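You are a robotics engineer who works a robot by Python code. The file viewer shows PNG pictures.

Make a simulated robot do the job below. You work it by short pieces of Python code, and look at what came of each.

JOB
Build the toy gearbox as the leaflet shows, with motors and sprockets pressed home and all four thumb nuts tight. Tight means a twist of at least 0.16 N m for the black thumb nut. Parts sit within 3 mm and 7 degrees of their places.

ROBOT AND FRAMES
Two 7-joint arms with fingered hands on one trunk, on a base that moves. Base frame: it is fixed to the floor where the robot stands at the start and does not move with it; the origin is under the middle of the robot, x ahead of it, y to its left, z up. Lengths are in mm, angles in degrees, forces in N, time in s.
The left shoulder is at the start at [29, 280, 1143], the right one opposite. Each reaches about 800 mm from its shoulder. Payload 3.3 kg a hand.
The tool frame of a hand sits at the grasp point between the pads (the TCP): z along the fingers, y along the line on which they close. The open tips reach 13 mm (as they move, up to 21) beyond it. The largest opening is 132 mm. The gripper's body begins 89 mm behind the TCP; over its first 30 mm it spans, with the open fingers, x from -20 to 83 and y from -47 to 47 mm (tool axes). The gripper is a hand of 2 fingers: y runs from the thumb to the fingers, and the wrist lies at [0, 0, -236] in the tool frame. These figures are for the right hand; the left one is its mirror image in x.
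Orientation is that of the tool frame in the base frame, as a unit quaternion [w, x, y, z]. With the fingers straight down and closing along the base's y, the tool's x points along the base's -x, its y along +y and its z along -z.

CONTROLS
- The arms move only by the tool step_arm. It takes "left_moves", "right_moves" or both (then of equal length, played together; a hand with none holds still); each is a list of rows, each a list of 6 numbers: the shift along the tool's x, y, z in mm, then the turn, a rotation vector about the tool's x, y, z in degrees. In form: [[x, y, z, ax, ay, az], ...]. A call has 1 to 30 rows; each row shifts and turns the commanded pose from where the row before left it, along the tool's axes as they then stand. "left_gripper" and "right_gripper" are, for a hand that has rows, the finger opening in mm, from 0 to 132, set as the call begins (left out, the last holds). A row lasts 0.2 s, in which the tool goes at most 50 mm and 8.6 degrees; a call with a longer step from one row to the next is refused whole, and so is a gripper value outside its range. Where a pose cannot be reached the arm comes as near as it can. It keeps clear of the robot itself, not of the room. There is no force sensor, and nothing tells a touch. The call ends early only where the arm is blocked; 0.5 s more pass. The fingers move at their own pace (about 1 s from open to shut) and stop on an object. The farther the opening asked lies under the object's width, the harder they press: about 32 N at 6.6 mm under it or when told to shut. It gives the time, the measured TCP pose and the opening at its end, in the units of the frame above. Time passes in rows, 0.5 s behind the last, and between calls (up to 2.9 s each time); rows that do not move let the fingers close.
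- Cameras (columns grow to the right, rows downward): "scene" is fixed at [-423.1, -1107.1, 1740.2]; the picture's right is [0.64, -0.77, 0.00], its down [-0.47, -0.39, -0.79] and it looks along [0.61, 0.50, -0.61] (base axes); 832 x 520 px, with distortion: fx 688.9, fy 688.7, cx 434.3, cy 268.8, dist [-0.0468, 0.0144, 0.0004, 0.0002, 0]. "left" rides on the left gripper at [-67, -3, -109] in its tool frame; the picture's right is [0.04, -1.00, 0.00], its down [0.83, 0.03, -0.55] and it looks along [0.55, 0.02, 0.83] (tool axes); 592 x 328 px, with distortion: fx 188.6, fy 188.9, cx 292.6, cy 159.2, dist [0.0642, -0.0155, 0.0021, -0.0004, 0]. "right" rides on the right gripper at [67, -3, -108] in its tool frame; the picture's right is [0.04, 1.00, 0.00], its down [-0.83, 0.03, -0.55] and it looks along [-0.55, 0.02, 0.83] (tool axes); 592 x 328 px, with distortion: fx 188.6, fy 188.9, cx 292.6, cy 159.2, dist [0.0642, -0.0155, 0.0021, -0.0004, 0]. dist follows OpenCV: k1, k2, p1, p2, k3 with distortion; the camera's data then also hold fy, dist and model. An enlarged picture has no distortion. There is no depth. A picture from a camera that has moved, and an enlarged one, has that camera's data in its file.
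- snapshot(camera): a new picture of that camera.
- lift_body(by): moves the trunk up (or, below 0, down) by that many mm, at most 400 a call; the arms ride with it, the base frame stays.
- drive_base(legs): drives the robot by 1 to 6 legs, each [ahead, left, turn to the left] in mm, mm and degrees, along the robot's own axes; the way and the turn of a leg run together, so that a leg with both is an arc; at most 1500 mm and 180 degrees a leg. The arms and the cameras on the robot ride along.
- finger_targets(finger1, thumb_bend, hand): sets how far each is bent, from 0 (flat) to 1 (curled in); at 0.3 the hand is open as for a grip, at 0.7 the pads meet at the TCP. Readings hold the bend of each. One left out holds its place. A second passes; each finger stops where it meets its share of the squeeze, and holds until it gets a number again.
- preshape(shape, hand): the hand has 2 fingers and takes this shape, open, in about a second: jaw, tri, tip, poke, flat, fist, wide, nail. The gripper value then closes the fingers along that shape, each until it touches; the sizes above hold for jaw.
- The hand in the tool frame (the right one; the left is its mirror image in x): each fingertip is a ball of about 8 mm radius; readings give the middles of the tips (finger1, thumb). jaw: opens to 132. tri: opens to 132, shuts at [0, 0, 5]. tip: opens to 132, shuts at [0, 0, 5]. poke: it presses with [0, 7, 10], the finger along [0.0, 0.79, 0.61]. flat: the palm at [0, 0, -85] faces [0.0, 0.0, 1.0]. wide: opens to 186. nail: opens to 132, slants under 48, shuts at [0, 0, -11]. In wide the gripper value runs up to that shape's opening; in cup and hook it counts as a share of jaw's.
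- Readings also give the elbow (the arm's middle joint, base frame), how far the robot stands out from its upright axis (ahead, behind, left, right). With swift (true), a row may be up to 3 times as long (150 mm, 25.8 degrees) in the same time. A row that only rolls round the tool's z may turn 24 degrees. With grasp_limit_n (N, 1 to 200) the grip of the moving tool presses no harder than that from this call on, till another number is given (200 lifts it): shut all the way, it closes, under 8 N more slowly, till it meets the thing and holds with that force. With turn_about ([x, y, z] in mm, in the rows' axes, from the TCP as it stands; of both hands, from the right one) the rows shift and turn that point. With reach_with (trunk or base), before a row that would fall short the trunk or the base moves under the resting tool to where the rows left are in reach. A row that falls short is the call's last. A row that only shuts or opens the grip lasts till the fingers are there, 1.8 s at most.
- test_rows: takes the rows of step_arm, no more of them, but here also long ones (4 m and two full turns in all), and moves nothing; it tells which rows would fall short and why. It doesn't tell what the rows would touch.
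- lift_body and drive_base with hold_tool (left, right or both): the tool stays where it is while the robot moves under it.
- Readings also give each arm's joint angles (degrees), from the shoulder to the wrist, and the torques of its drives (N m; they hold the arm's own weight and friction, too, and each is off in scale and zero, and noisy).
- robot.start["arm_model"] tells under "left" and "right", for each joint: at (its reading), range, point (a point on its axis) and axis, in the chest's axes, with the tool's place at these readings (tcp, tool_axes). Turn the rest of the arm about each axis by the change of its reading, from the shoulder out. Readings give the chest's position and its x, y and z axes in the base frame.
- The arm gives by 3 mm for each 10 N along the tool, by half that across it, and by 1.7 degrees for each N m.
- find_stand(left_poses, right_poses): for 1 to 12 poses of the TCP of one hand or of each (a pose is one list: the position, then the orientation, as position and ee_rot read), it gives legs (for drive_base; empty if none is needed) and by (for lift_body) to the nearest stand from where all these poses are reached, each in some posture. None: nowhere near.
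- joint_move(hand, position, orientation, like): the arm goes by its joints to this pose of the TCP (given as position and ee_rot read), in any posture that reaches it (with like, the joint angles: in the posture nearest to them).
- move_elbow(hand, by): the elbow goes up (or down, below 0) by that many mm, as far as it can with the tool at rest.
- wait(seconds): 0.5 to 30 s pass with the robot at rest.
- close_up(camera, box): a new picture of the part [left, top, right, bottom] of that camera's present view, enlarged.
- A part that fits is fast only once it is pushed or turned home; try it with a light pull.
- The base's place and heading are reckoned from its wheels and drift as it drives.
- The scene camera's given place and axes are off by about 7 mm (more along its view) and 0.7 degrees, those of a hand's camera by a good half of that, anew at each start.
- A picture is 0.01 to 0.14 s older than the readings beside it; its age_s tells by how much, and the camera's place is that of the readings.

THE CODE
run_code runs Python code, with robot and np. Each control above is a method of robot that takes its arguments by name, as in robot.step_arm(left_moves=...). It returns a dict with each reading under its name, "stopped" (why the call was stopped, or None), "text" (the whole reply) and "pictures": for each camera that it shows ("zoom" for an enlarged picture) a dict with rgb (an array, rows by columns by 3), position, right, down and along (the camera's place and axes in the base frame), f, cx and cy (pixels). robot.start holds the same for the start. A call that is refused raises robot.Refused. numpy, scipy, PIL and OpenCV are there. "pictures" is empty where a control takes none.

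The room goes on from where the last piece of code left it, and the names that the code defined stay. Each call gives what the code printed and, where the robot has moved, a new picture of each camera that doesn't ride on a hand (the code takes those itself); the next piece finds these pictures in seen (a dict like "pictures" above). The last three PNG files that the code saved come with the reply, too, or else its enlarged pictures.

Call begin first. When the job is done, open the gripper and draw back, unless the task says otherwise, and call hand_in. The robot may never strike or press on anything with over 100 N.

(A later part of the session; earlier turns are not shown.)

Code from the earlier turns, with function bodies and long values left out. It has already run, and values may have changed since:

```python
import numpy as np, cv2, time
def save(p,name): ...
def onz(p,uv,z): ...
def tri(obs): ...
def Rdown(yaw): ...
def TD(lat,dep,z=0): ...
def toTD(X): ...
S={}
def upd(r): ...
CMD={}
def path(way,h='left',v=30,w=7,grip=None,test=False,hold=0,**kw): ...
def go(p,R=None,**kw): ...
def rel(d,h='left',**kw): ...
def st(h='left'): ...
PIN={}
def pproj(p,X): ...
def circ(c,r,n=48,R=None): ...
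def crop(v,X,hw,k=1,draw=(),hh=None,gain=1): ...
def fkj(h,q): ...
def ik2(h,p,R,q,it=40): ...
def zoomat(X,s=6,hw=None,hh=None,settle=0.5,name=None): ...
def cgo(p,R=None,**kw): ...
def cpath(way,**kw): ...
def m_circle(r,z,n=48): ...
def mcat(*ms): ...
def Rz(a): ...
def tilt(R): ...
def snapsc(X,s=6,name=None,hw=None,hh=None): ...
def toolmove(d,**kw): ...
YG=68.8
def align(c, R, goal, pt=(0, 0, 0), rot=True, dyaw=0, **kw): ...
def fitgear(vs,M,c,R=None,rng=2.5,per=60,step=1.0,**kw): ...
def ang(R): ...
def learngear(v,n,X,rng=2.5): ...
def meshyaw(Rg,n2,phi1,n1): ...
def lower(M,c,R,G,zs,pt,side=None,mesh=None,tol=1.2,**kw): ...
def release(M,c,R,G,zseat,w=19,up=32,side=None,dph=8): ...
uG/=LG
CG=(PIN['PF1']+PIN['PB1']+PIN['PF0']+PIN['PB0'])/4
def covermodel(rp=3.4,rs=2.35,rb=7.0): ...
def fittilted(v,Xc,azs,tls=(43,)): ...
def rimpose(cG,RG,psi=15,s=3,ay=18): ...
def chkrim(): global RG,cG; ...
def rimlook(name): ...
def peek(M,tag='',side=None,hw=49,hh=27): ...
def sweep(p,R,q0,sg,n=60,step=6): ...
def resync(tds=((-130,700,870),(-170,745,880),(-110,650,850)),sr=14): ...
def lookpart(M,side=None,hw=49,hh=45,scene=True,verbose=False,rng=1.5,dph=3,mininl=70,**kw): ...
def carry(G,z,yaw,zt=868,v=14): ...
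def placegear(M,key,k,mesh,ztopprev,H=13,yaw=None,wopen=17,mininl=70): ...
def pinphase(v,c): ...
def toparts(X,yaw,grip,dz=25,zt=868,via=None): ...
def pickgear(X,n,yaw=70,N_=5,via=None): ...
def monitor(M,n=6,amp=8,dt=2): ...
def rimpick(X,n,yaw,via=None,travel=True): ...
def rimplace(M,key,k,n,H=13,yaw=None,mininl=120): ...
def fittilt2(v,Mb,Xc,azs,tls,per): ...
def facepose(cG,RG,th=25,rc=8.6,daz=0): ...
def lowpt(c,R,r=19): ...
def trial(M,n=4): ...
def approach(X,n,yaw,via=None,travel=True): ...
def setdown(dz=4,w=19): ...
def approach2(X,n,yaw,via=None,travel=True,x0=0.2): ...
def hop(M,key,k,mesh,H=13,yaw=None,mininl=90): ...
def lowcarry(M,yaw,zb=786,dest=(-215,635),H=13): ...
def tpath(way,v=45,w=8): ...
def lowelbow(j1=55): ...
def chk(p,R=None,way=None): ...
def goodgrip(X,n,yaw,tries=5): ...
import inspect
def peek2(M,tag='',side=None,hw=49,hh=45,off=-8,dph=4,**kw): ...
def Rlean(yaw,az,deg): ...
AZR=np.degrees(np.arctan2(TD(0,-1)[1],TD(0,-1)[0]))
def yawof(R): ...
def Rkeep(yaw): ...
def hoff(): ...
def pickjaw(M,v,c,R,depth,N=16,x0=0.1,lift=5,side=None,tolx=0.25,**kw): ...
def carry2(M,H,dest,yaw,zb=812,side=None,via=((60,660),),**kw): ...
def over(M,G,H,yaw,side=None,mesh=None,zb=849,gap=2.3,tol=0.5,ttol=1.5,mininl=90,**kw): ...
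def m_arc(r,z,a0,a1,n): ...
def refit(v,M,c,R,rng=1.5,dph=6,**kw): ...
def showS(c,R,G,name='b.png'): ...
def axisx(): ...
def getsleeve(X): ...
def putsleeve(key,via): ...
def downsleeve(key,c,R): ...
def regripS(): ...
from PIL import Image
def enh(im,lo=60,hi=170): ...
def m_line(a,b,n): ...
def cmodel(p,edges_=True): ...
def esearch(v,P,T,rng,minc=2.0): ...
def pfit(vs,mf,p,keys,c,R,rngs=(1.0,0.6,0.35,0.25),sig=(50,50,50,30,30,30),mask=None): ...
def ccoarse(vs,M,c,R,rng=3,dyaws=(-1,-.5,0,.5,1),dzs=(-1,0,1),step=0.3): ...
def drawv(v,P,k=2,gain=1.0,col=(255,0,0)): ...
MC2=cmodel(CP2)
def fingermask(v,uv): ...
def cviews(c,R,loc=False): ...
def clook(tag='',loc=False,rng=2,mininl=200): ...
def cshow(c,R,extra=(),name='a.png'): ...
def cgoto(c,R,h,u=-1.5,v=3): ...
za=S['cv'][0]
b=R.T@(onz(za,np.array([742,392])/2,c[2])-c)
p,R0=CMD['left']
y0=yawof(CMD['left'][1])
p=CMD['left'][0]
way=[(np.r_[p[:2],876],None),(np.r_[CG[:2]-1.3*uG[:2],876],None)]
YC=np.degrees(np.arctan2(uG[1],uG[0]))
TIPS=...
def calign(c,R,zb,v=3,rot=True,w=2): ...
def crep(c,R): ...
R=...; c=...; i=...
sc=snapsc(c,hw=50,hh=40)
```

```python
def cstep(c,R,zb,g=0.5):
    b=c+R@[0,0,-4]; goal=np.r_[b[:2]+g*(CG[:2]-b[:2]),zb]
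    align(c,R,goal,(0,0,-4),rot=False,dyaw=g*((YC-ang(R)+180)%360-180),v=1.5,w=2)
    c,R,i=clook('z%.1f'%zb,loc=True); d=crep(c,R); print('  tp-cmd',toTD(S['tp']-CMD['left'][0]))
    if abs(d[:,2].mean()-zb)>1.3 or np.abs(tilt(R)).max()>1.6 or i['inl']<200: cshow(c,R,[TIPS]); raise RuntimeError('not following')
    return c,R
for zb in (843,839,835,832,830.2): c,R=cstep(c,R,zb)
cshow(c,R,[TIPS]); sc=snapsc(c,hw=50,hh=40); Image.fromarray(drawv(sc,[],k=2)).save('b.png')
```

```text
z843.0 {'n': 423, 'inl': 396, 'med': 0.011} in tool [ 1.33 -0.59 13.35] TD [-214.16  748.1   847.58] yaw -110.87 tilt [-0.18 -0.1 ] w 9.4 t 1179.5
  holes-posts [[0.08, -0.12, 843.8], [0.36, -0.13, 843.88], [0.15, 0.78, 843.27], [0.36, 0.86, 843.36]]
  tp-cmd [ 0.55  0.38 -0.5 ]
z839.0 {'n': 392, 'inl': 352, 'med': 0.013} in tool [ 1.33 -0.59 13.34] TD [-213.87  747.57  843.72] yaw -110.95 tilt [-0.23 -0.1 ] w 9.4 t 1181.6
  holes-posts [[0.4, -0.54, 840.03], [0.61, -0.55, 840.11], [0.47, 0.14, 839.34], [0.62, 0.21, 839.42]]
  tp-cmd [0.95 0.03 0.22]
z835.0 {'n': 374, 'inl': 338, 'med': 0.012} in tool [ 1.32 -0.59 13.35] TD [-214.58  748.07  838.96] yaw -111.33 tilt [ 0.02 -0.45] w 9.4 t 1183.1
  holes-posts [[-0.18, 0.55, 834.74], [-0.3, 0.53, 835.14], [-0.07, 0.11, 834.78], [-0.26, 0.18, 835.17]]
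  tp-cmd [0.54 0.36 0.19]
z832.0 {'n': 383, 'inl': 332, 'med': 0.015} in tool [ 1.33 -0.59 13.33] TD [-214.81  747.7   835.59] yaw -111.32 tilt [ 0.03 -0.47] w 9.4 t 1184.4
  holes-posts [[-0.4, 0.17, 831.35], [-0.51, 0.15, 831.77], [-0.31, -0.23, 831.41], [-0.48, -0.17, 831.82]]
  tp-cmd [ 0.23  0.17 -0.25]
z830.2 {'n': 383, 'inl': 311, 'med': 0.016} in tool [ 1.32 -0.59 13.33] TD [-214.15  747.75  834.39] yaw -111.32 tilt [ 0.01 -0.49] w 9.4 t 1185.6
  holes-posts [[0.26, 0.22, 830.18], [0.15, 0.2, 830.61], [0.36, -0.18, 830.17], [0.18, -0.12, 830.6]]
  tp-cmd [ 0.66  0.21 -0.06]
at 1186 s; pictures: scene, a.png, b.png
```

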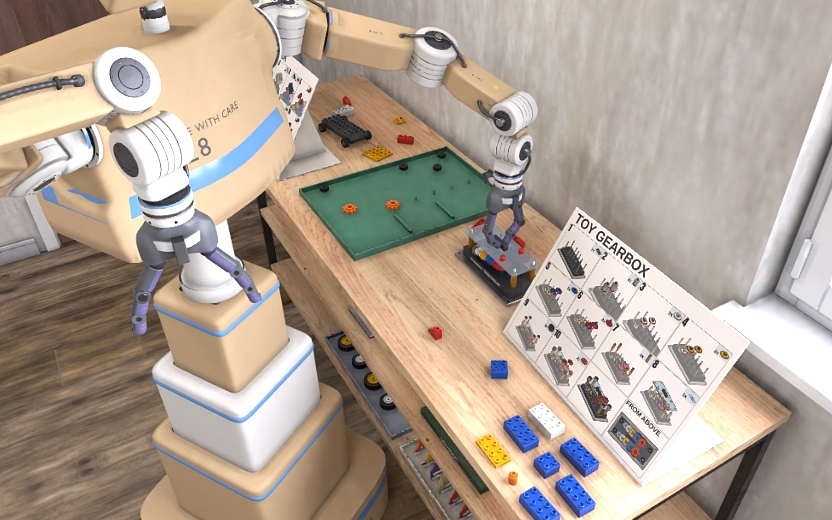

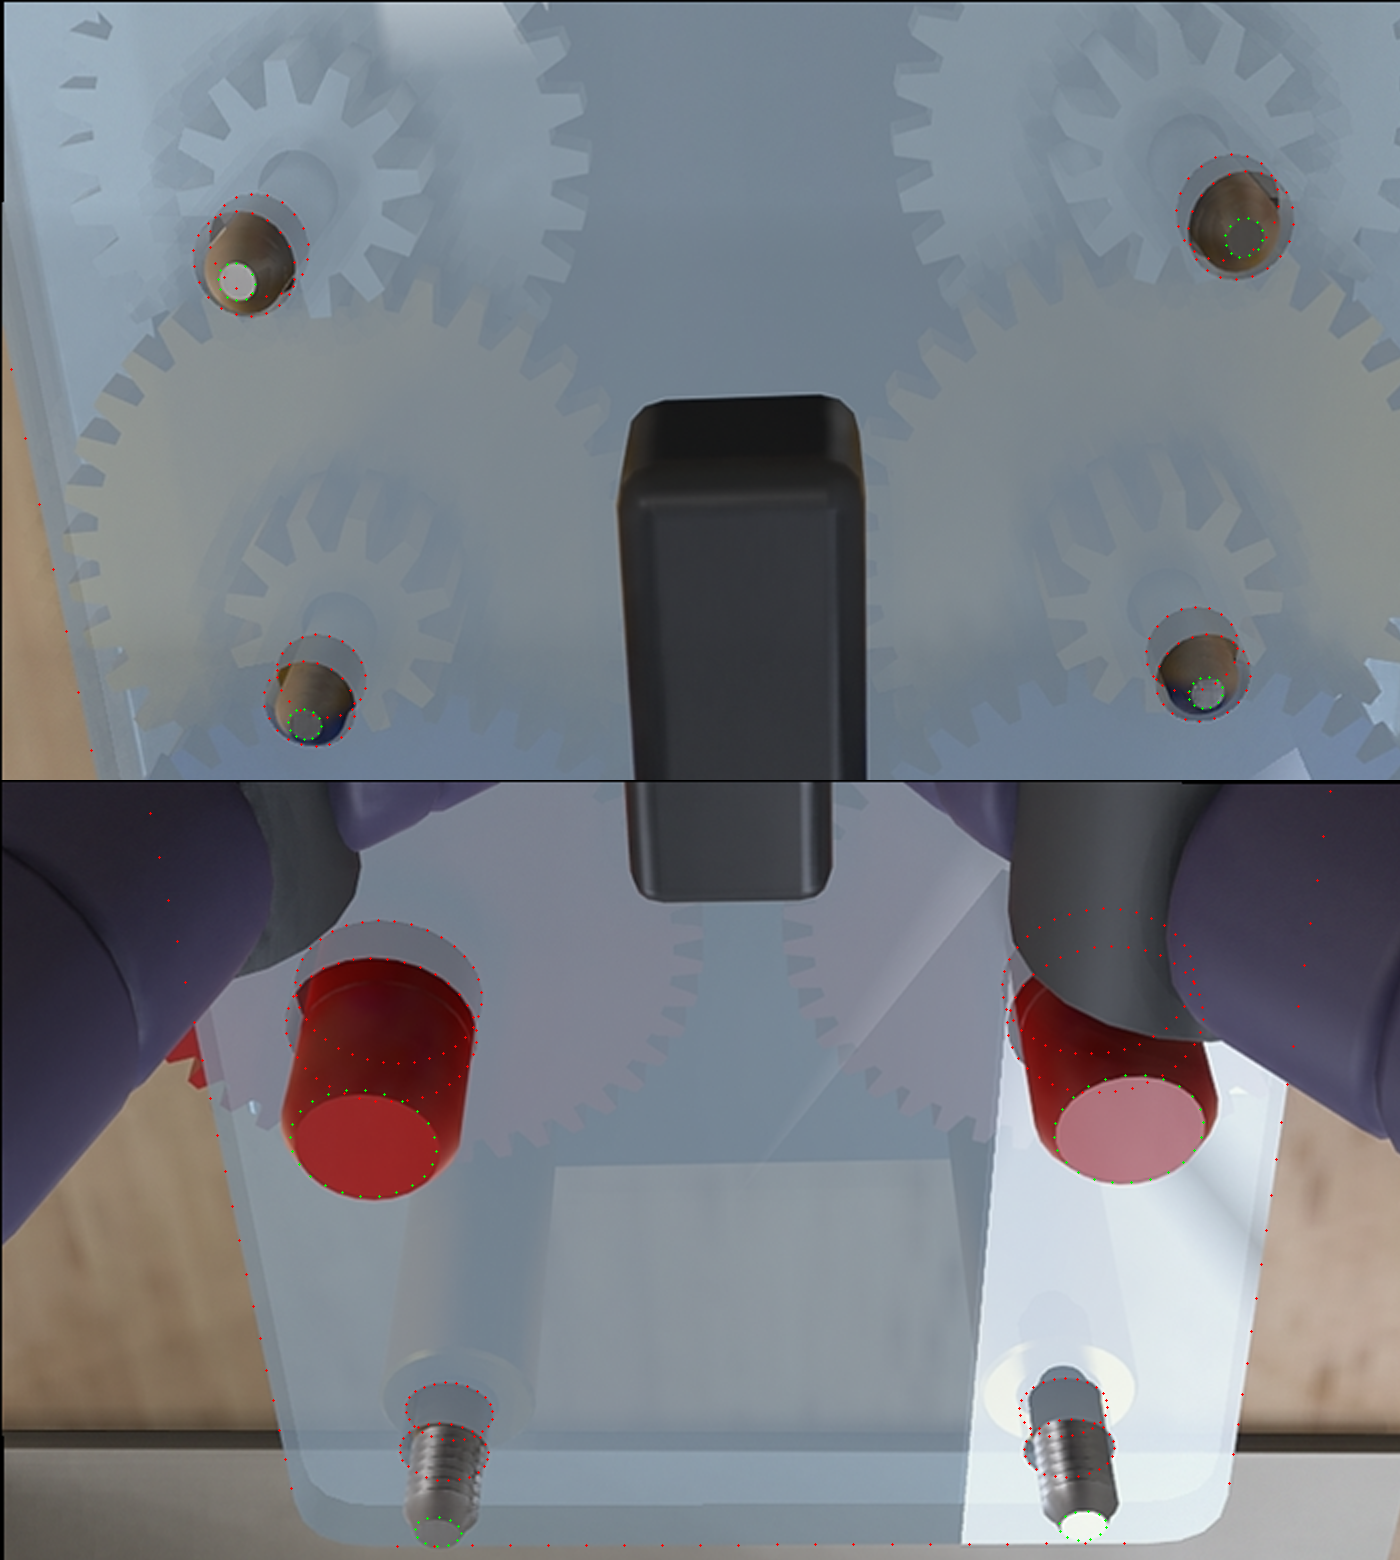

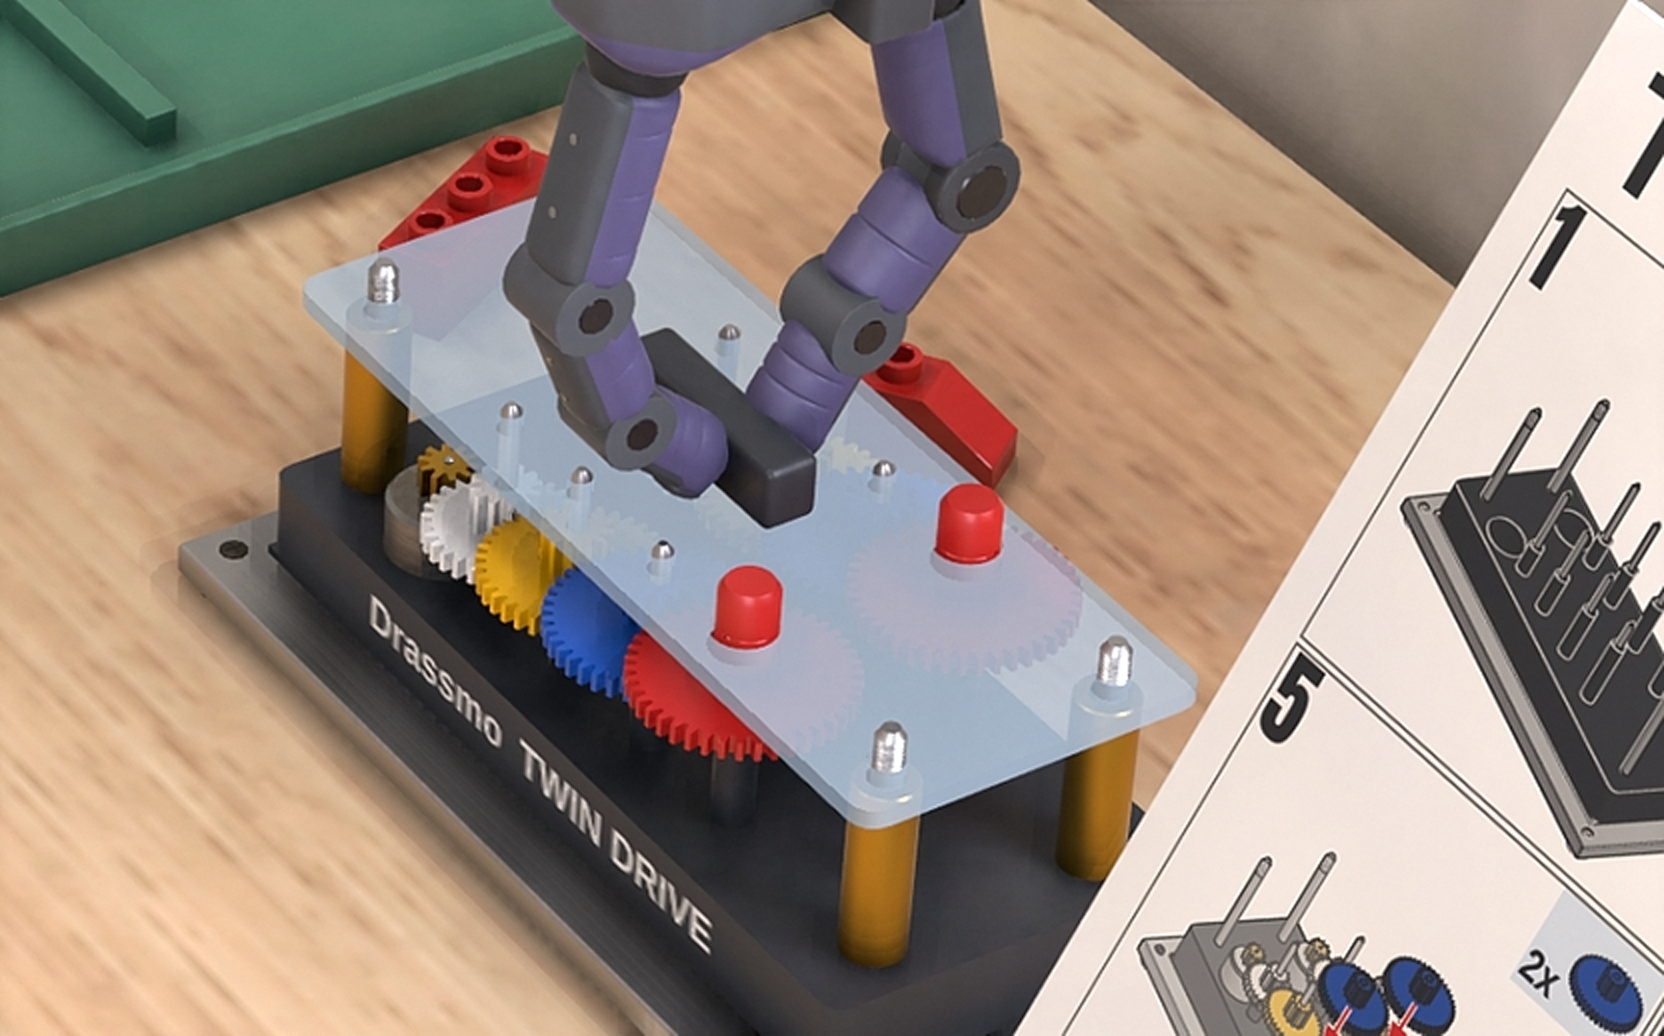

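```python
rel([0,0,-0.8],v=1); toolmove([0,0,0],grip=28); rel([0,0,5],v=3); rel([0,0,15],v=8)
tp=CMD['left'][0]; S['held']=(CMD['left'][1].T@(np.r_[CG[:2],833.4]-tp),CMD['left'][1].T@Rz(YC))
c,R,i=clook('seated',loc=True); crep(c,R); COV=(c.copy(),R.copy()); cshow(c,R,[TIPS])
rel([0,0,20],v=12); cgo(TD(-100,730,890),Rdown(YG)); lowelbow()
for nm,td in (('n1',(304.6,913.2)),('n2',(250,865.1)),('n3',(302.4,785.7)),('n4',(315.2,548.7))):
    for yaw,lean in ((160,0),(160,8),(YG,0)):
        X=TD(*td,779); RR=Rlean(yaw,AZR,lean)
        print(nm,yaw,lean,tpath([(TD(60,720,875),Rdown(YG)),(np.r_[X[:2],850],RR),(X+[0,0,0],RR)]))
```

```text
seated {'n': 410, 'inl': 328, 'med': 0.023} in tool [ 1.53 -1.08 33.77] TD [-214.29  747.43  833.42] yaw -111.32 tilt [0.   0.03] w 28.1 t 1189.2
  holes-posts [[0.11, -0.15, 829.43], [0.0, -0.16, 829.4], [0.21, -0.54, 829.44], [0.04, -0.48, 829.41]]
left p [ 653.8 -340.1  889.4] TD [-98.53 730.35 889.4 ] yaw 68.8 err [ 0.83  1.27 -0.6   0.06  0.32  0.01] w 28.1 q [48.1, 65.8, -57.5, 88.2, -82.3, -15.4, -15.2] chz 1312.2 t 1192.6
n1 160 0 left hand would fall short: row 15, 16, 17, 18 (row 15: the arm is stretched; short by 25.0 mm and 7.0 degrees; the last pose is in reach with the trunk moved by -250.0 mm; with reach_with the robot looks for a place from which the rows are in reach)
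n1 160 8 left hand would fall short: row 16, 17, 18 (row 16: the arm is stretched; short by 21.0 mm and 6.0 degrees; the last pose is in reach with the trunk moved by -150.0 mm; with reach_with the robot looks for a place from which the rows are in reach)
n1 68.8 0 left hand would fall short: row 10, 11, 12, 13 (row 10: the arm is stretched; short by 7.0 mm and 0.0 degrees; the last pose is in reach with the trunk moved by -250.0 mm; with reach_with the robot looks for a place from which the rows are in reach)
n2 160 0 left hand would fall short: row 18 (row 18: the arm is stretched; short by 30.0 mm and 0.0 degrees; the last pose is in reach with the trunk moved by -150.0 mm; with reach_with the robot looks for a place from which the rows are in reach)
n2 160 8 every row is in reach
n2 68.8 0 left hand would fall short: row 12 (row 12: the arm is stretched; short by 31.0 mm and 0.0 degrees; the last pose is in reach with the trunk moved by -150.0 mm; with reach_with the robot looks for a place from which the rows are in reach)
n3 160 0 every row is in reach
n3 160 8 every row is in reach
n3 68.8 0 every row is in reach
n4 160 0 every row is in reach
n4 160 8 every row is in reach
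n4 68.8 0 every row is in reach
at 1193 s; pictures: scene, a.png
```

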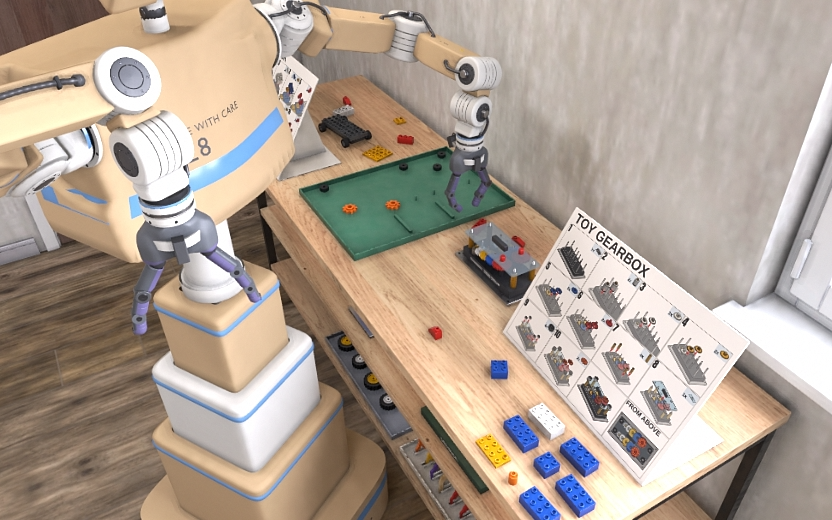

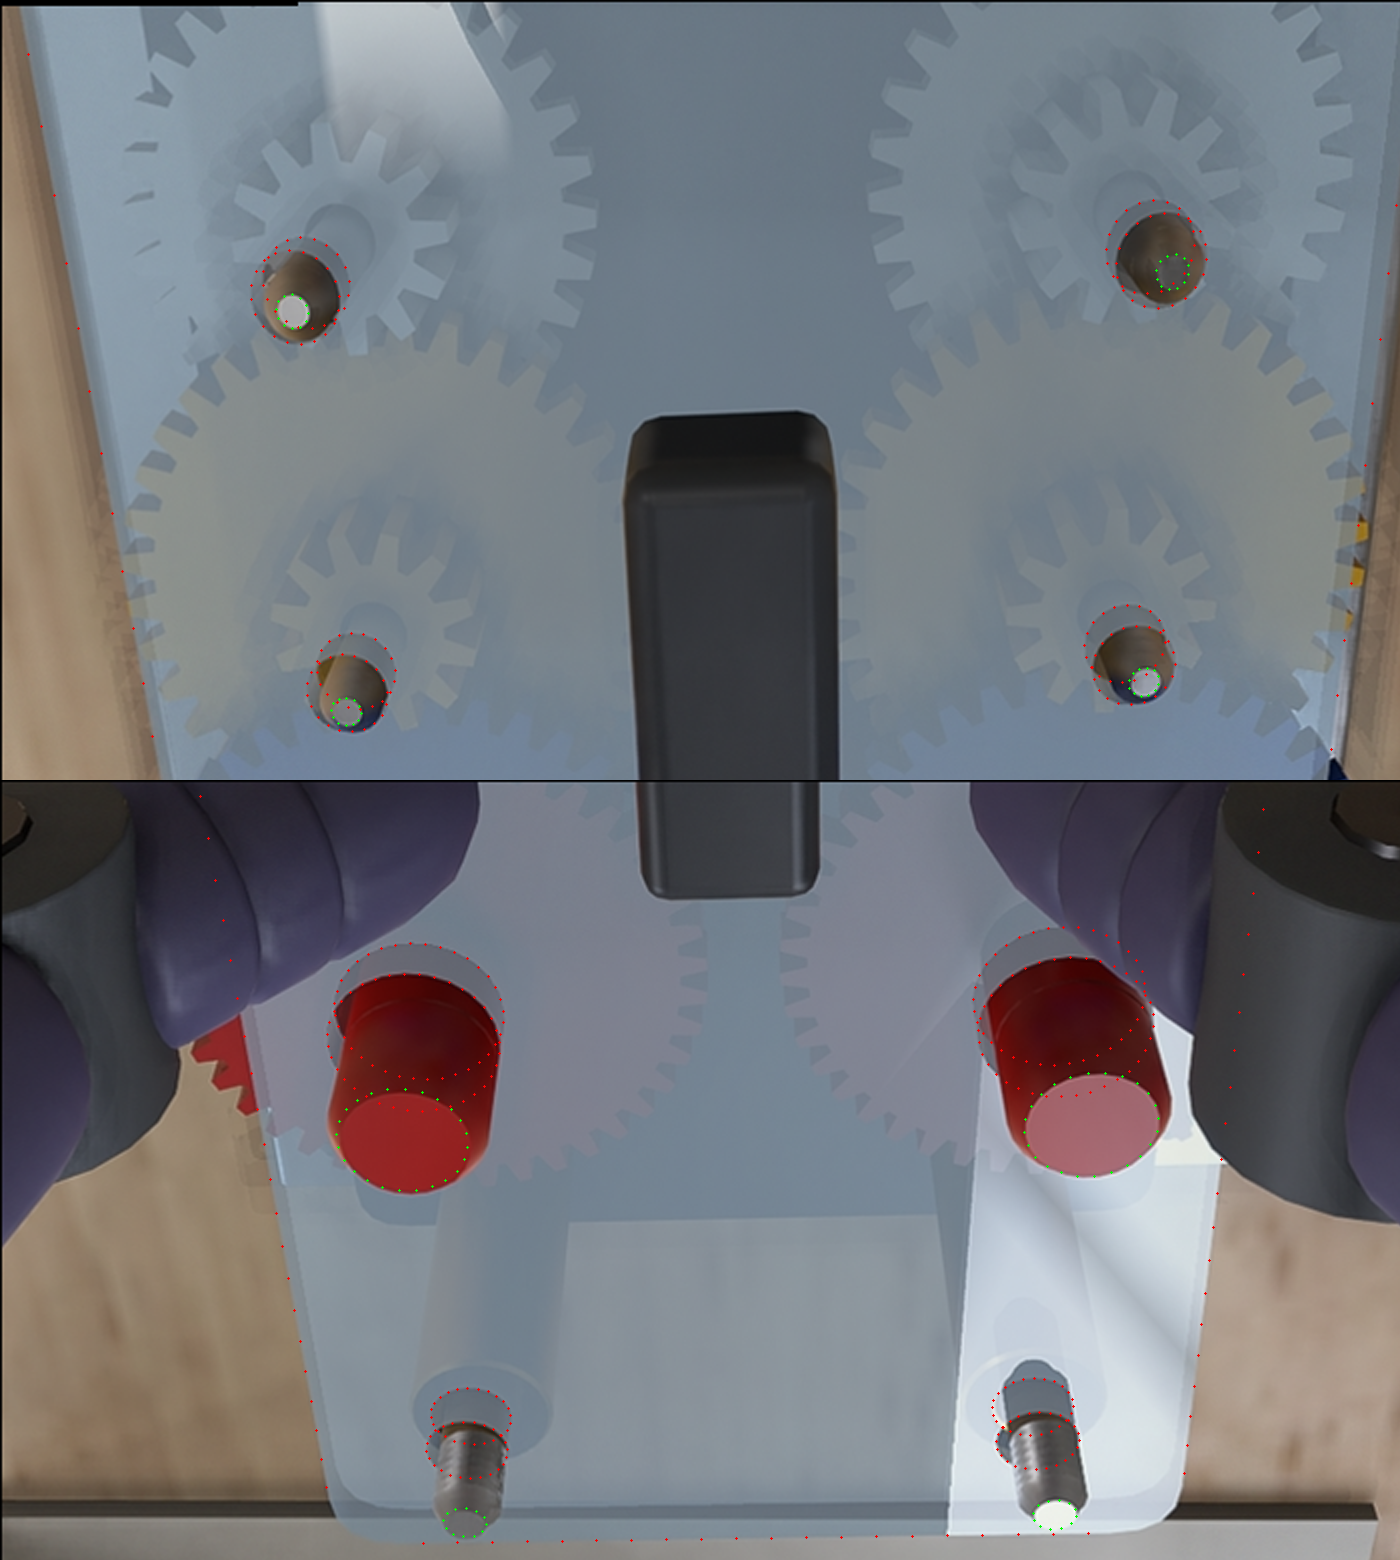

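```python
X=TD(302.4,785.7,779)
way=[(TD(60,720,875),Rdown(YG)),(np.r_[X[:2],850],Rdown(YG+45)),(X+[0,0,28],Rdown(YG+45))]
print(tpath(way)); cpath(way,grip=40); st()
v1=zoomat(X+[0,0,-5],6,49,45); 
cgo(X+[0,0,14],v=8)
v2=zoomat(X+[0,0,-5],6,49,45); 
def gam(im,g=0.5): return (255*(im/255.)**g).astype(np.uint8)
Image.fromarray(gam(np.hstack([cv2.resize(v['rgb'][120:420,140:440],None,fx=2.5,fy=2.5,interpolation=cv2.INTER_CUBIC) for v in (v1,v2)]))).save('a.png')
print(S['left_joint torques'], [j for j in robot.start['arm_model']['left'] ] if isinstance(robot.start['arm_model']['left'],dict) else '')
```

```text
every row is in reach
left p [841.6  19.2 806.5] TD [303.15 785.34 806.5 ] yaw 113.8 err [-0.08  0.82 -0.5  -0.13  0.22  0.03] w 39.7 q [10.8, 85.2, -109.5, 54.4, 10.5, 30.4, 20.2] chz 1312.1 t 1196.4
[-0.88, 15.1, -1.55, -3.05, -0.13, -0.04, 0.1] ['at', 'range', 'point', 'axis', 'slides', 'tcp', 'tool_axes']
at 1198 s; pictures: scene, a.png
```

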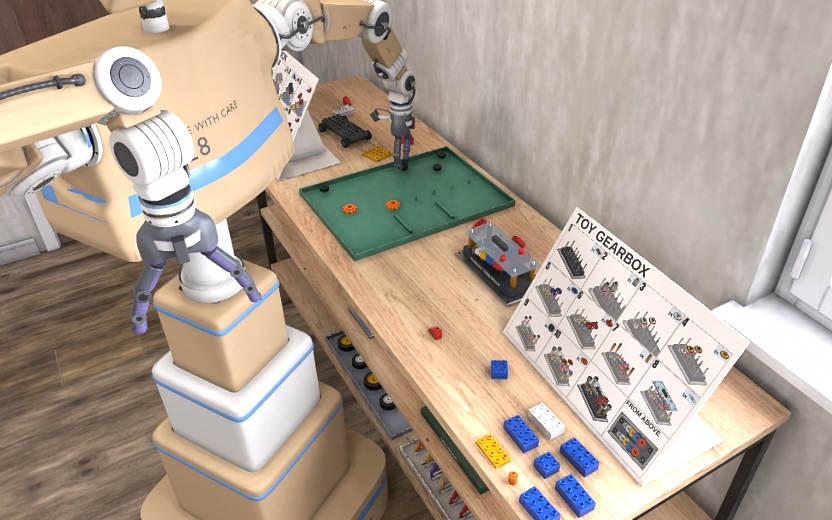

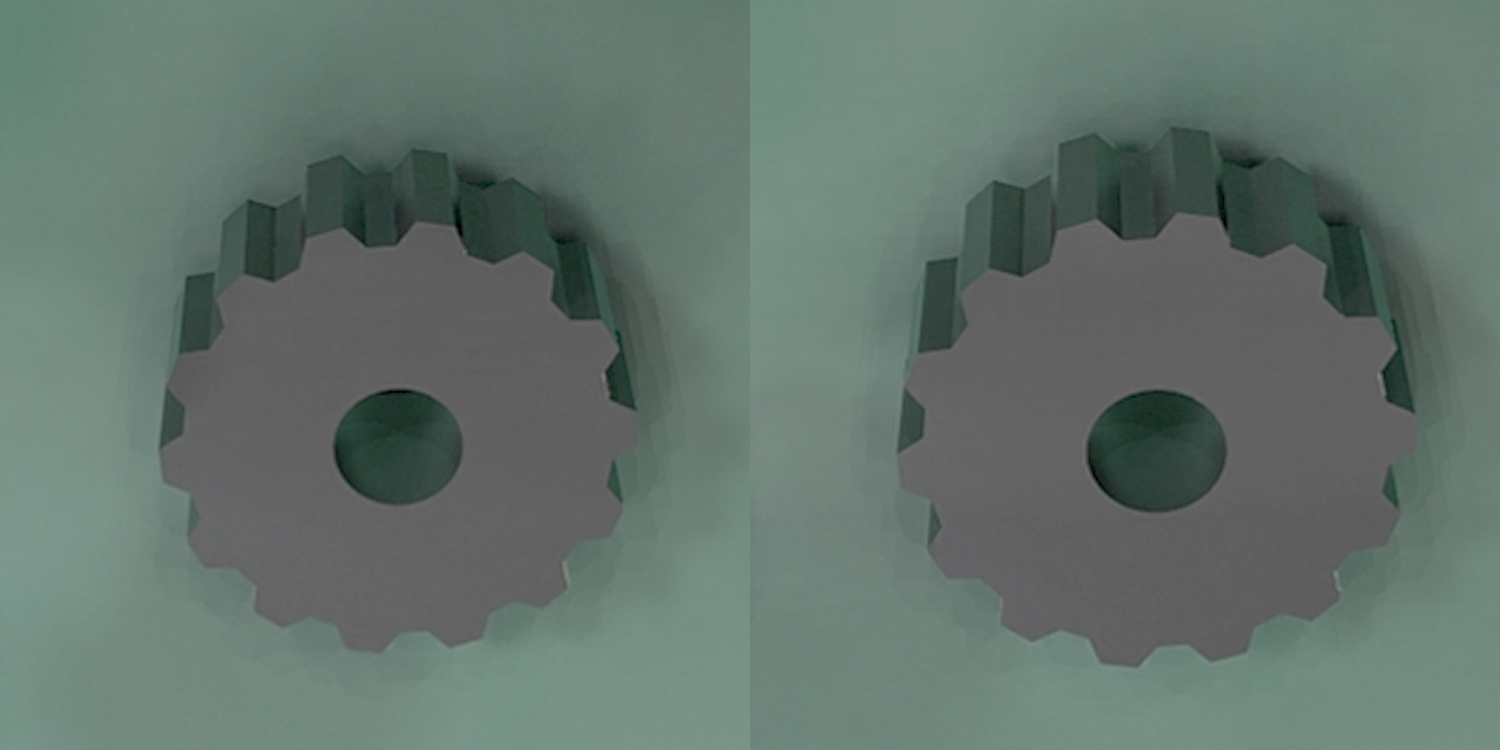

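```python
def m_poly(n,z,rt,rr,at,ar,sel=None,ks=(0.3,0.7)):
    P=[];T=[]
    for k in range(n):
        a=k*360/n
        if sel is not None and not sel(a): continue
        pts=[(rr,a-ar),(rt,a-at),(rt,a+at),(rr,a+ar),(rr,a+360/n-ar)]
        Q=np.array([[r*np.cos(np.radians(b)),r*np.sin(np.radians(b)),z] for r,b in pts])
        for j in range(4):
            for t in ks: P.append(Q[j]+(Q[j+1]-Q[j])*t); T.append((Q[j+1]-Q[j])/np.linalg.norm(Q[j+1]-Q[j]))
    return np.array(P),np.array(T)
NP=dict(rt=12.8,rr=11.5,at=4.3,ar=9.2,rb=3.45,H=13.5)
def nmodel(p,bot=None):
    L=[m_circle(p['rb'],0,40),m_poly(14,0,p['rt'],p['rr'],p['at'],p['ar'])]
    if bot is not None: L.append(m_poly(14,-p['H'],p['rt'],p['rr'],p['at'],p['ar'],sel=lambda a:abs((a-bot+180)%360-180)<42))
    return mcat(*L)
for v in (v1,v2):
    c,R,i=fitgear([v],nmodel(NP),X,rng=4,per=360/14,step=1.5); print(toTD(c),tilt(R),ang(R),i)
    c=onz(v,pproj(v,c[None])[0],779.0); R=Rz(ang(R))
    c,R,P2,i=pfit([v],nmodel,NP,['rt','rr','at','ar','rb'],c,R,rngs=(0.6,0.4,0.25),sig=(50,50,0.01,30,30,30)); print(toTD(c),tilt(R),{k:round(float(x),3) for k,x in P2.items()},i)
    bot=yawof(v['tR'])-ang(R)
    for H0 in (12.5,14):
        P2['H']=H0; c_,R_,P3,i=pfit([v],lambda p:nmodel(p,bot),P2,['H'],c,R,rngs=(0.7,0.4,0.25),sig=(50,50,0.01,30,30,30)); print('  H',P3['H'],i)
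save(crop(v,c_+[0,0,-5],130,3.5,[nmodel(P3,bot)[0]@R_.T+c_],gain=3),'a.png')
T7=[]
for k in range(6):
    upd(robot.wait(seconds=0.5)); T7.append(S['left_joint torques'][6])
print(T7); print(robot.start['arm_model']['left']['range'])
```

```text
[300.37 787.95 775.37] [-0.08  0.02] 0.3696076695956931 {'n': 148, 'inl': 141, 'med': 0.012}
[301.68 786.68 779.  ] [-0.05  0.01] {'rt': 12.471, 'rr': 11.185, 'at': 4.354, 'ar': 9.012, 'rb': 3.356, 'H': 13.5} {'n': 152, 'inl': 145, 'med': 0.008}
  H 12.276583845530302 {'n': 178, 'inl': 158, 'med': 0.01}
  H 12.343344058704584 {'n': 174, 'inl': 155, 'med': 0.01}
[300.63 788.42 775.8 ] [-0.01  0.25] 0.28069359102325997 {'n': 147, 'inl': 141, 'med': 0.013}
[301.92 787.17 779.  ] [0.04 0.11] {'rt': 12.463, 'rr': 11.176, 'at': 4.356, 'ar': 9.045, 'rb': 3.356, 'H': 13.5} {'n': 152, 'inl': 148, 'med': 0.007}
  H 12.194099104079994 {'n': 176, 'inl': 159, 'med': 0.009}
  H 13.065911847058159 {'n': 172, 'inl': 156, 'med': 0.009}
[0.1, 0.12, 0.13, 0.12, 0.11, 0.13]
[[-66.0, 170.0], [-23.0, 147.0], [-147.0, 147.0], [2.0, 144.0], [-84.0, 84.0], [-115.0, 115.0], [-172.0, 172.0]]
at 1201 s; pictures: scene, a.png
```

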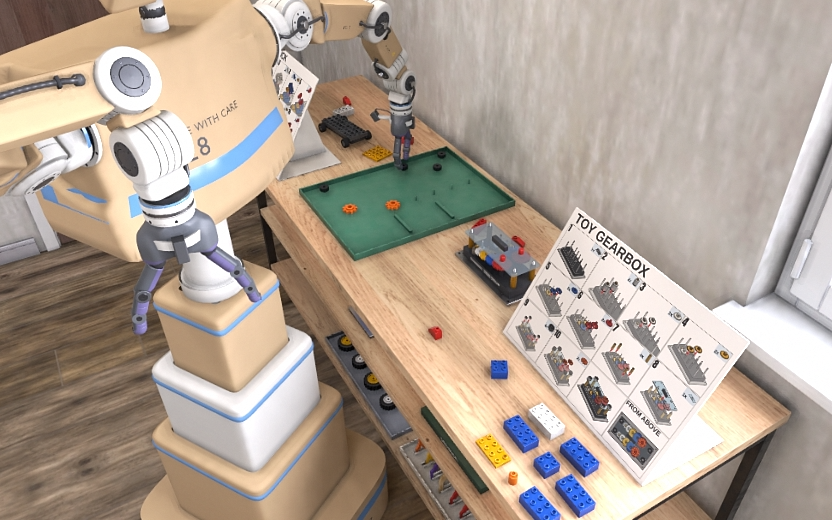

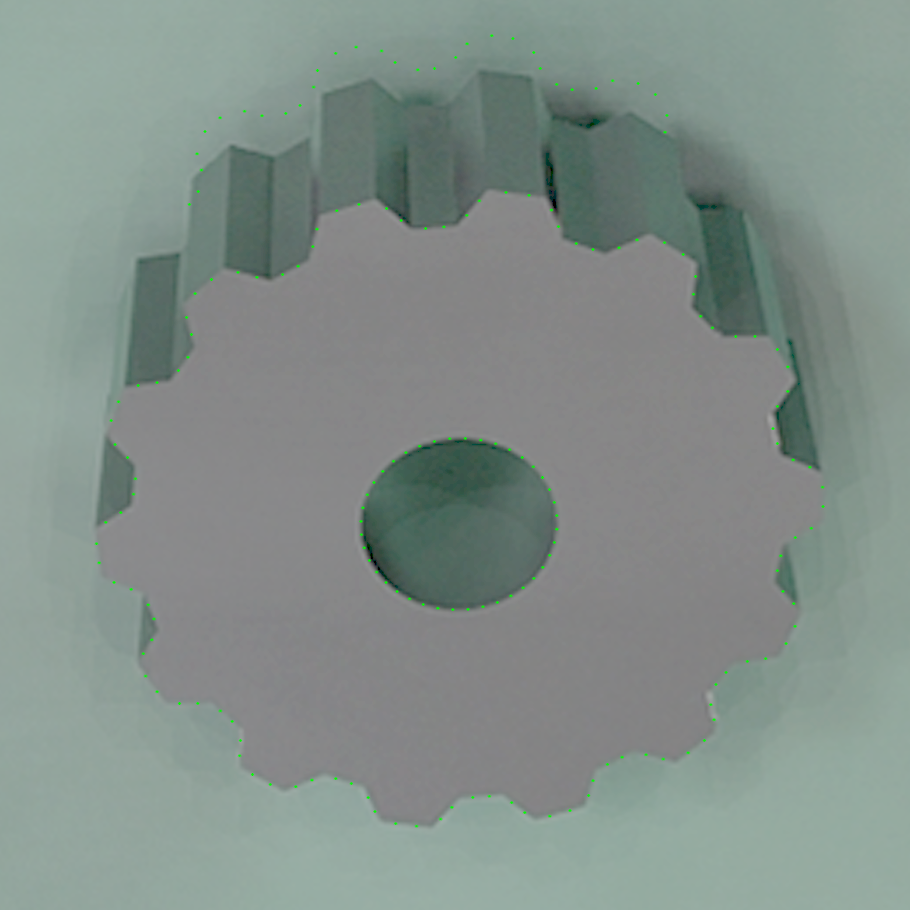

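```python
P2={k:float(x) for k,x in P2.items()}; MN0=nmodel(P2)
obs=[(v1,pproj(v1,TD(301.68,786.68,779)[None])[0]),(v2,pproj(v2,TD(301.92,787.17,779)[None])[0])]
Xn=TD(301.8,786.9,779); vs=[]
for yaw in (YG+135,YG-45,YG-110):
    go(Xn+[0,0,25],Rdown(yaw),w=12); print(yaw,S['left_joint torques'][6],S['left_joint angles'][6])
    v=zoomat(Xn+[0,0,-3],6,49,45); c,R,i=fitgear([v],MN0,Xn,rng=4,per=360/14,step=1.5); print(toTD(c),i); obs.append((v,pproj(v,c[None])[0])); vs.append(v)
r_=tri(obs); print(r_, toTD(r_[0] if isinstance(r_,tuple) else r_))
a=robot.close_up(camera='scene',box=[305,178,345,203])['pictures']['zoom']['rgb']; b=robot.close_up(camera='scene',box=[420,146,460,171])['pictures']['zoom']['rgb']
Image.fromarray(gam(np.vstack([a,b]),0.6)).save('a.png')
```

```text
203.8 0.08 105.1
[303.29 785.53 779.32] {'n': 143, 'inl': 134, 'med': 0.015}
23.799999999999997 0.1 173.2
[301.68 784.92 779.11] {'n': 151, 'inl': 145, 'med': 0.012}
-41.2 0.13 117.0
[302.21 785.53 779.29] {'n': 151, 'inl': 145, 'med': 0.013}
(array([841.84,  18.35, 780.77]), array([0.21, 0.64, 0.87, 0.31, 0.57])) [302.43 785.86 780.77]
at 1211 s; pictures: scene, a.png
```

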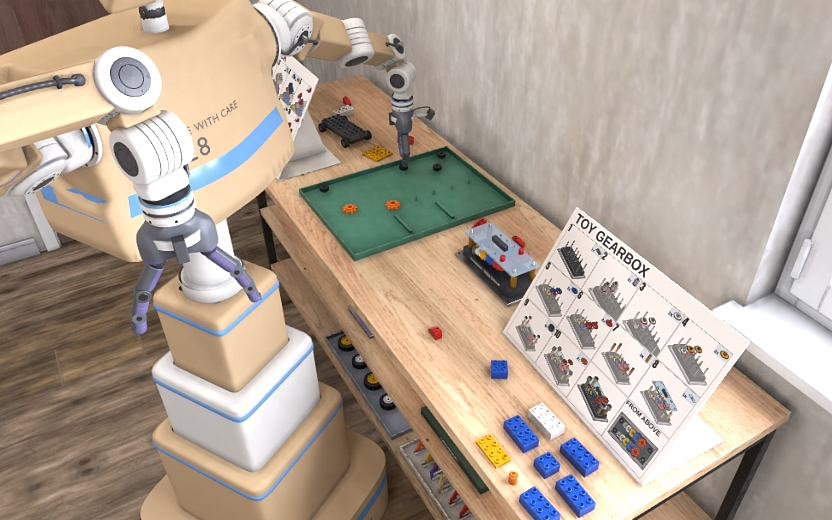

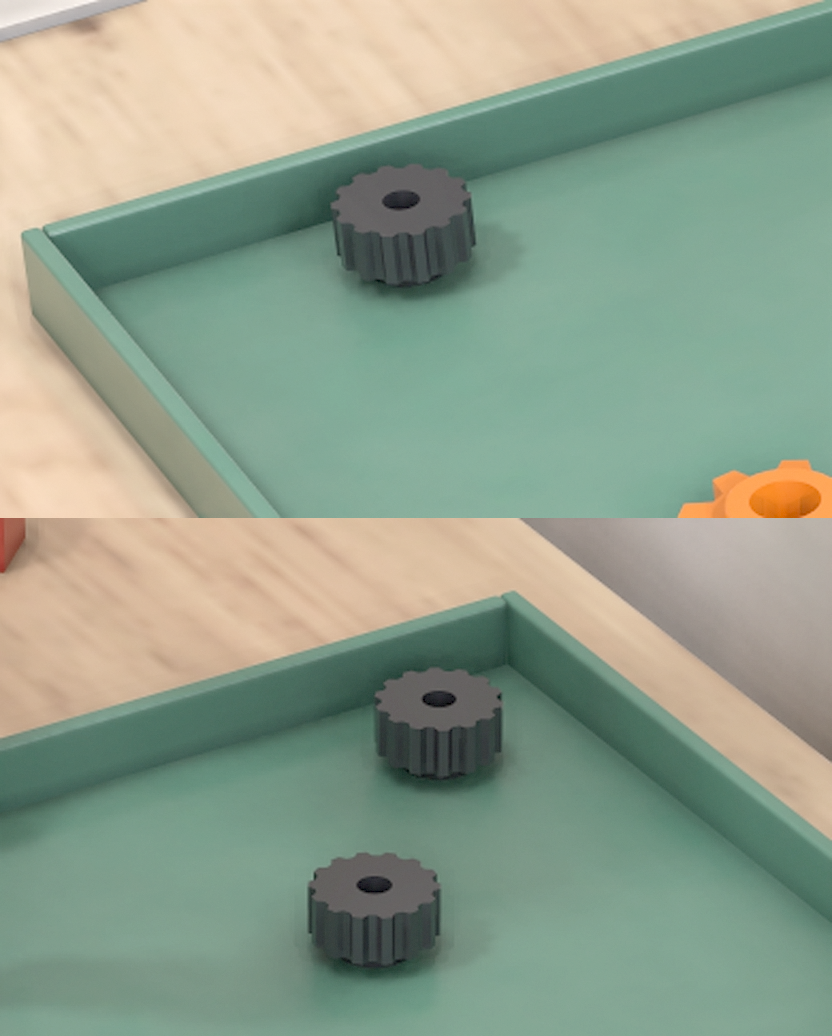

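```python
st(); print(S['left_joint angles'],S['left_elbow'], toTD(np.array(S['left_elbow'])))
for v in vs: print(toTD(v['tp']),yawof(v['tR']),v['tR'][:,2])
a=robot.close_up(camera='scene',box=[270,0,490,200])['pictures']['zoom']['rgb']; Image.fromarray(a).save('a.png')
s0=robot.start['pictures']['scene']['rgb']; s1=seen['scene']['rgb']
Image.fromarray(np.hstack([cv2.resize(s[40:200,270:480],None,fx=3.5,fy=3.5,interpolation=cv2.INTER_CUBIC) for s in (s0,s1)])).save('b.png')
```

```text
left p [843.3  18.1 804.8] TD [302.69 787.31 804.8 ] yaw -41.1 err [ 0.69  0.7   0.8   0.21 -0.08  0.09] w 39.7 q [-21.4, 59.2, 53.1, 15.5, -65.7, -32.0, 117.2] chz 1312.9 t 1211.3
[-21.4, 59.2, 53.1, 15.5, -65.7, -32.0, 117.2] [654.5, 2.2, 1185.4] [ 223.77  615.06 1185.4 ]
[302.   786.98 804.19] -156.2724532856851 [-0.01  0.   -1.  ]
[302.07 787.27 803.16] 23.73778094775773 [-0.  0. -1.]
[302.06 787.31 804.07] -40.96322911406213 [-0.  0. -1.]
at 1211 s; pictures: a.png, b.png
```

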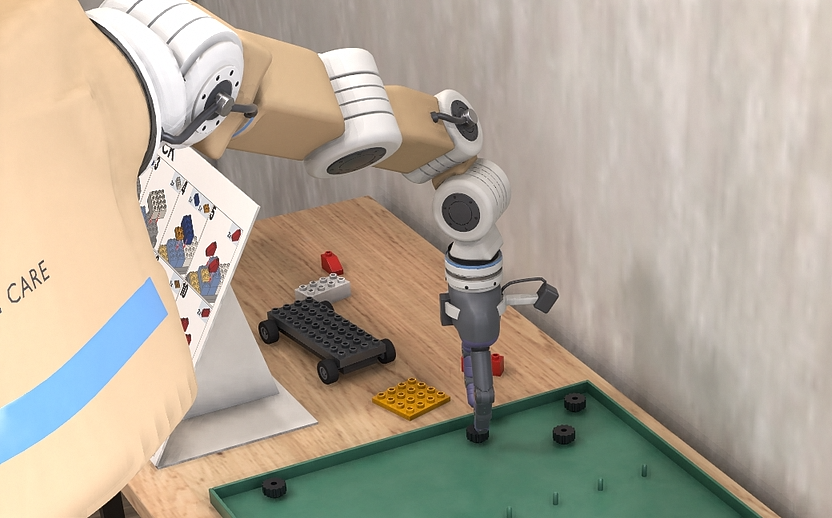

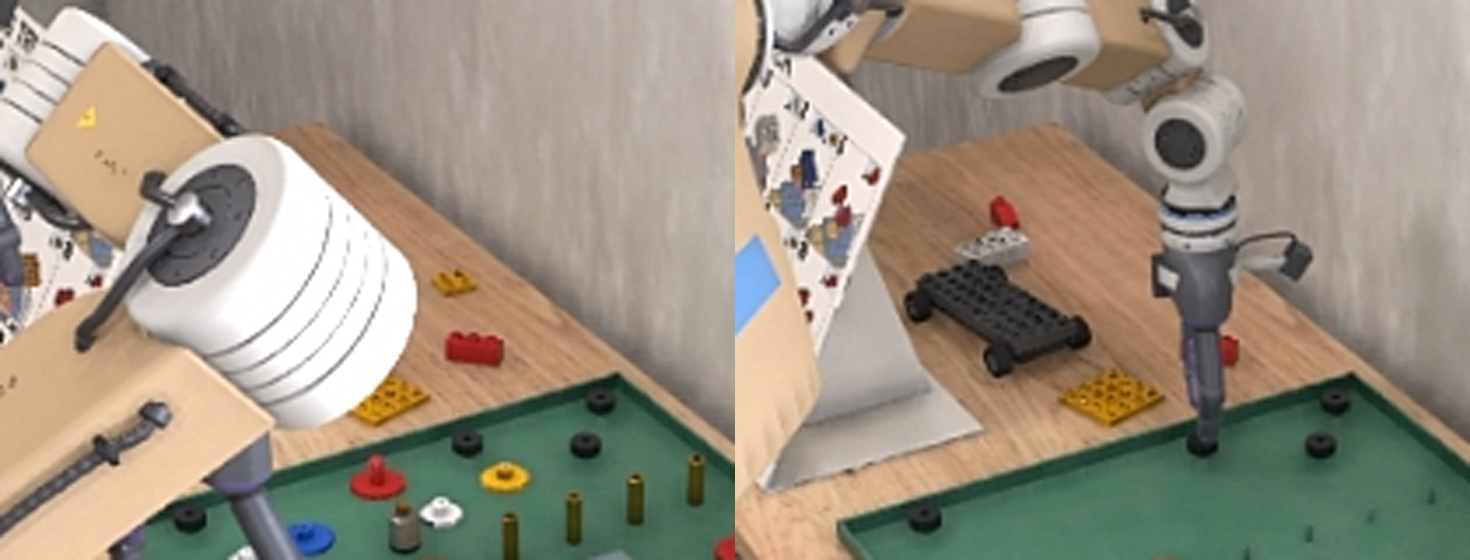

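```python
p=CMD['left'][0]
way=[(np.r_[p[:2],860],None),(TD(240,740,890),Rdown(250)),(TD(170,700,900),Rdown(180))]
print(tpath(way)); cpath(way,v=25,w=7); st(); print(toTD(np.array(S['left_elbow'])))
```

```text
every row is in reach
left p [715.5 -77.2 900.1] TD [169.73 699.35 900.1 ] yaw 179.9 err [-0.7  -0.03  0.1   0.23 -0.11 -0.11] w 39.7 q [-66.0, 54.5, 58.2, 106.1, -82.1, -16.5, 62.7] chz 1312.7 t 1216.3
[ 304.39  552.03 1238.6 ]
at 1216 s; pictures: scene
```

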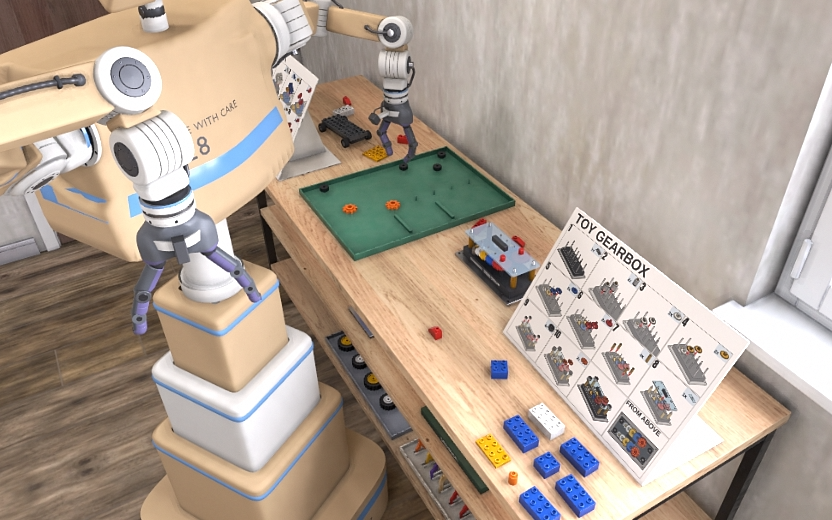

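```python
for k in range(3):
    r=robot.move_elbow(hand='left',by=120); upd(r); st(); print(toTD(np.array(S['left_elbow'])), r['stopped'])
```

```text
left p [715.7 -77.  900.1] TD [169.99 699.47 900.1 ] yaw -180.0 err [-0.5   0.17  0.1   0.   -0.   -0.  ] w 39.7 q [-66.0, 54.5, 58.2, 105.9, -82.1, -16.3, 62.7] chz 1312.7 t 1216.8
[ 304.39  552.03 1238.6 ] None
left p [715.8 -76.9 900.1] TD [170.11 699.53 900.1 ] yaw -179.9 err [-0.4   0.27  0.1   0.   -0.    0.11] w 39.7 q [-65.9, 54.5, 58.2, 105.9, -82.1, -16.3, 62.7] chz 1312.7 t 1217.3
[ 304.39  552.03 1238.6 ] None
left p [715.8 -77.  900.1] TD [170.02 699.57 900.1 ] yaw -179.9 err [-0.4   0.17  0.1   0.   -0.    0.11] w 39.7 q [-65.9, 54.5, 58.2, 105.9, -82.1, -16.3, 62.7] chz 1312.7 t 1217.8
[ 304.39  552.03 1238.6 ] None
at 1218 s; pictures: scene
```

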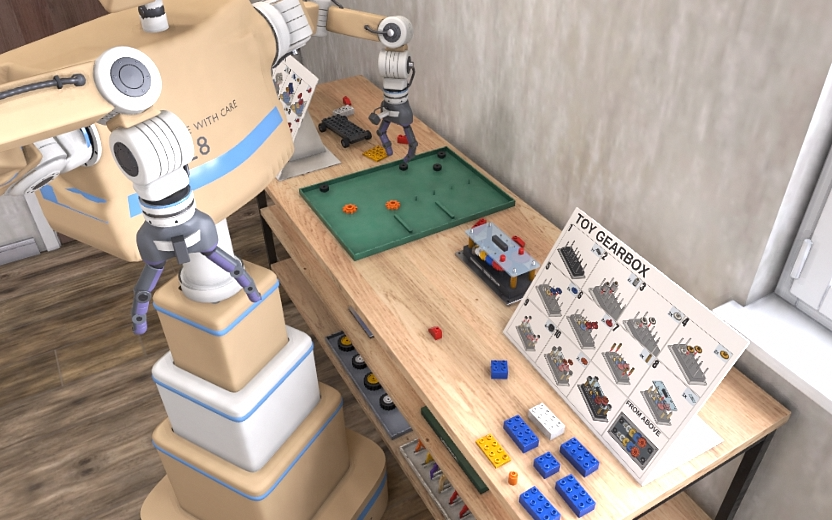

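```python
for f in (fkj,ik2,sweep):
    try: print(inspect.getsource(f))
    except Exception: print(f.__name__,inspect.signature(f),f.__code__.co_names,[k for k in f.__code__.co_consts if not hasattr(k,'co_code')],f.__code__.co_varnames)
print({k:S[k] for k in S if 'chest' in k})
o=fkj(np.array(S['left_joint angles'])); print(o)
```

```text
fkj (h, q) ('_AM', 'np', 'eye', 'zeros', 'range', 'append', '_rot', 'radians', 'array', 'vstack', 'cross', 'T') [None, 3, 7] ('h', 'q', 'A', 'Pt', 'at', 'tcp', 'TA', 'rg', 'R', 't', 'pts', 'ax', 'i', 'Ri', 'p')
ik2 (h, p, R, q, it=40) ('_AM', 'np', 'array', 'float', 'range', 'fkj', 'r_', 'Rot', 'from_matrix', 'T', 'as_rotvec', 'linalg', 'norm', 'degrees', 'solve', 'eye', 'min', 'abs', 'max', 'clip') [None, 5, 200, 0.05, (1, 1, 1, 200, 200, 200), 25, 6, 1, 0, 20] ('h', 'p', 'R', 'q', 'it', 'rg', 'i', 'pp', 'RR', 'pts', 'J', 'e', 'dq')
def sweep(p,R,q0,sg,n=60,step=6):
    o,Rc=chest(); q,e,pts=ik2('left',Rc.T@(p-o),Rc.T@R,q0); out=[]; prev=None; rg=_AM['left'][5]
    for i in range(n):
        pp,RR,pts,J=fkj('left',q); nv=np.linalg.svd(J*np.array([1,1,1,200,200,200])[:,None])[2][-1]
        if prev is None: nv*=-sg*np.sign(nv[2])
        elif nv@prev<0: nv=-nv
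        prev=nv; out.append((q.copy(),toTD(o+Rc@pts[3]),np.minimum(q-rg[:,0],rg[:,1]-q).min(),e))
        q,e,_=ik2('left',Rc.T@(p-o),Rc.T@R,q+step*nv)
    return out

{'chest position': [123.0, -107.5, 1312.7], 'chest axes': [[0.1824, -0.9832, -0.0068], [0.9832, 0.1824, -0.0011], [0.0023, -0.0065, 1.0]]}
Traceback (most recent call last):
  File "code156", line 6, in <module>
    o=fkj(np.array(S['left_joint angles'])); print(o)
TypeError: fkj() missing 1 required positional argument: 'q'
at 1218 s; pictures: none, as the robot has not moved
```

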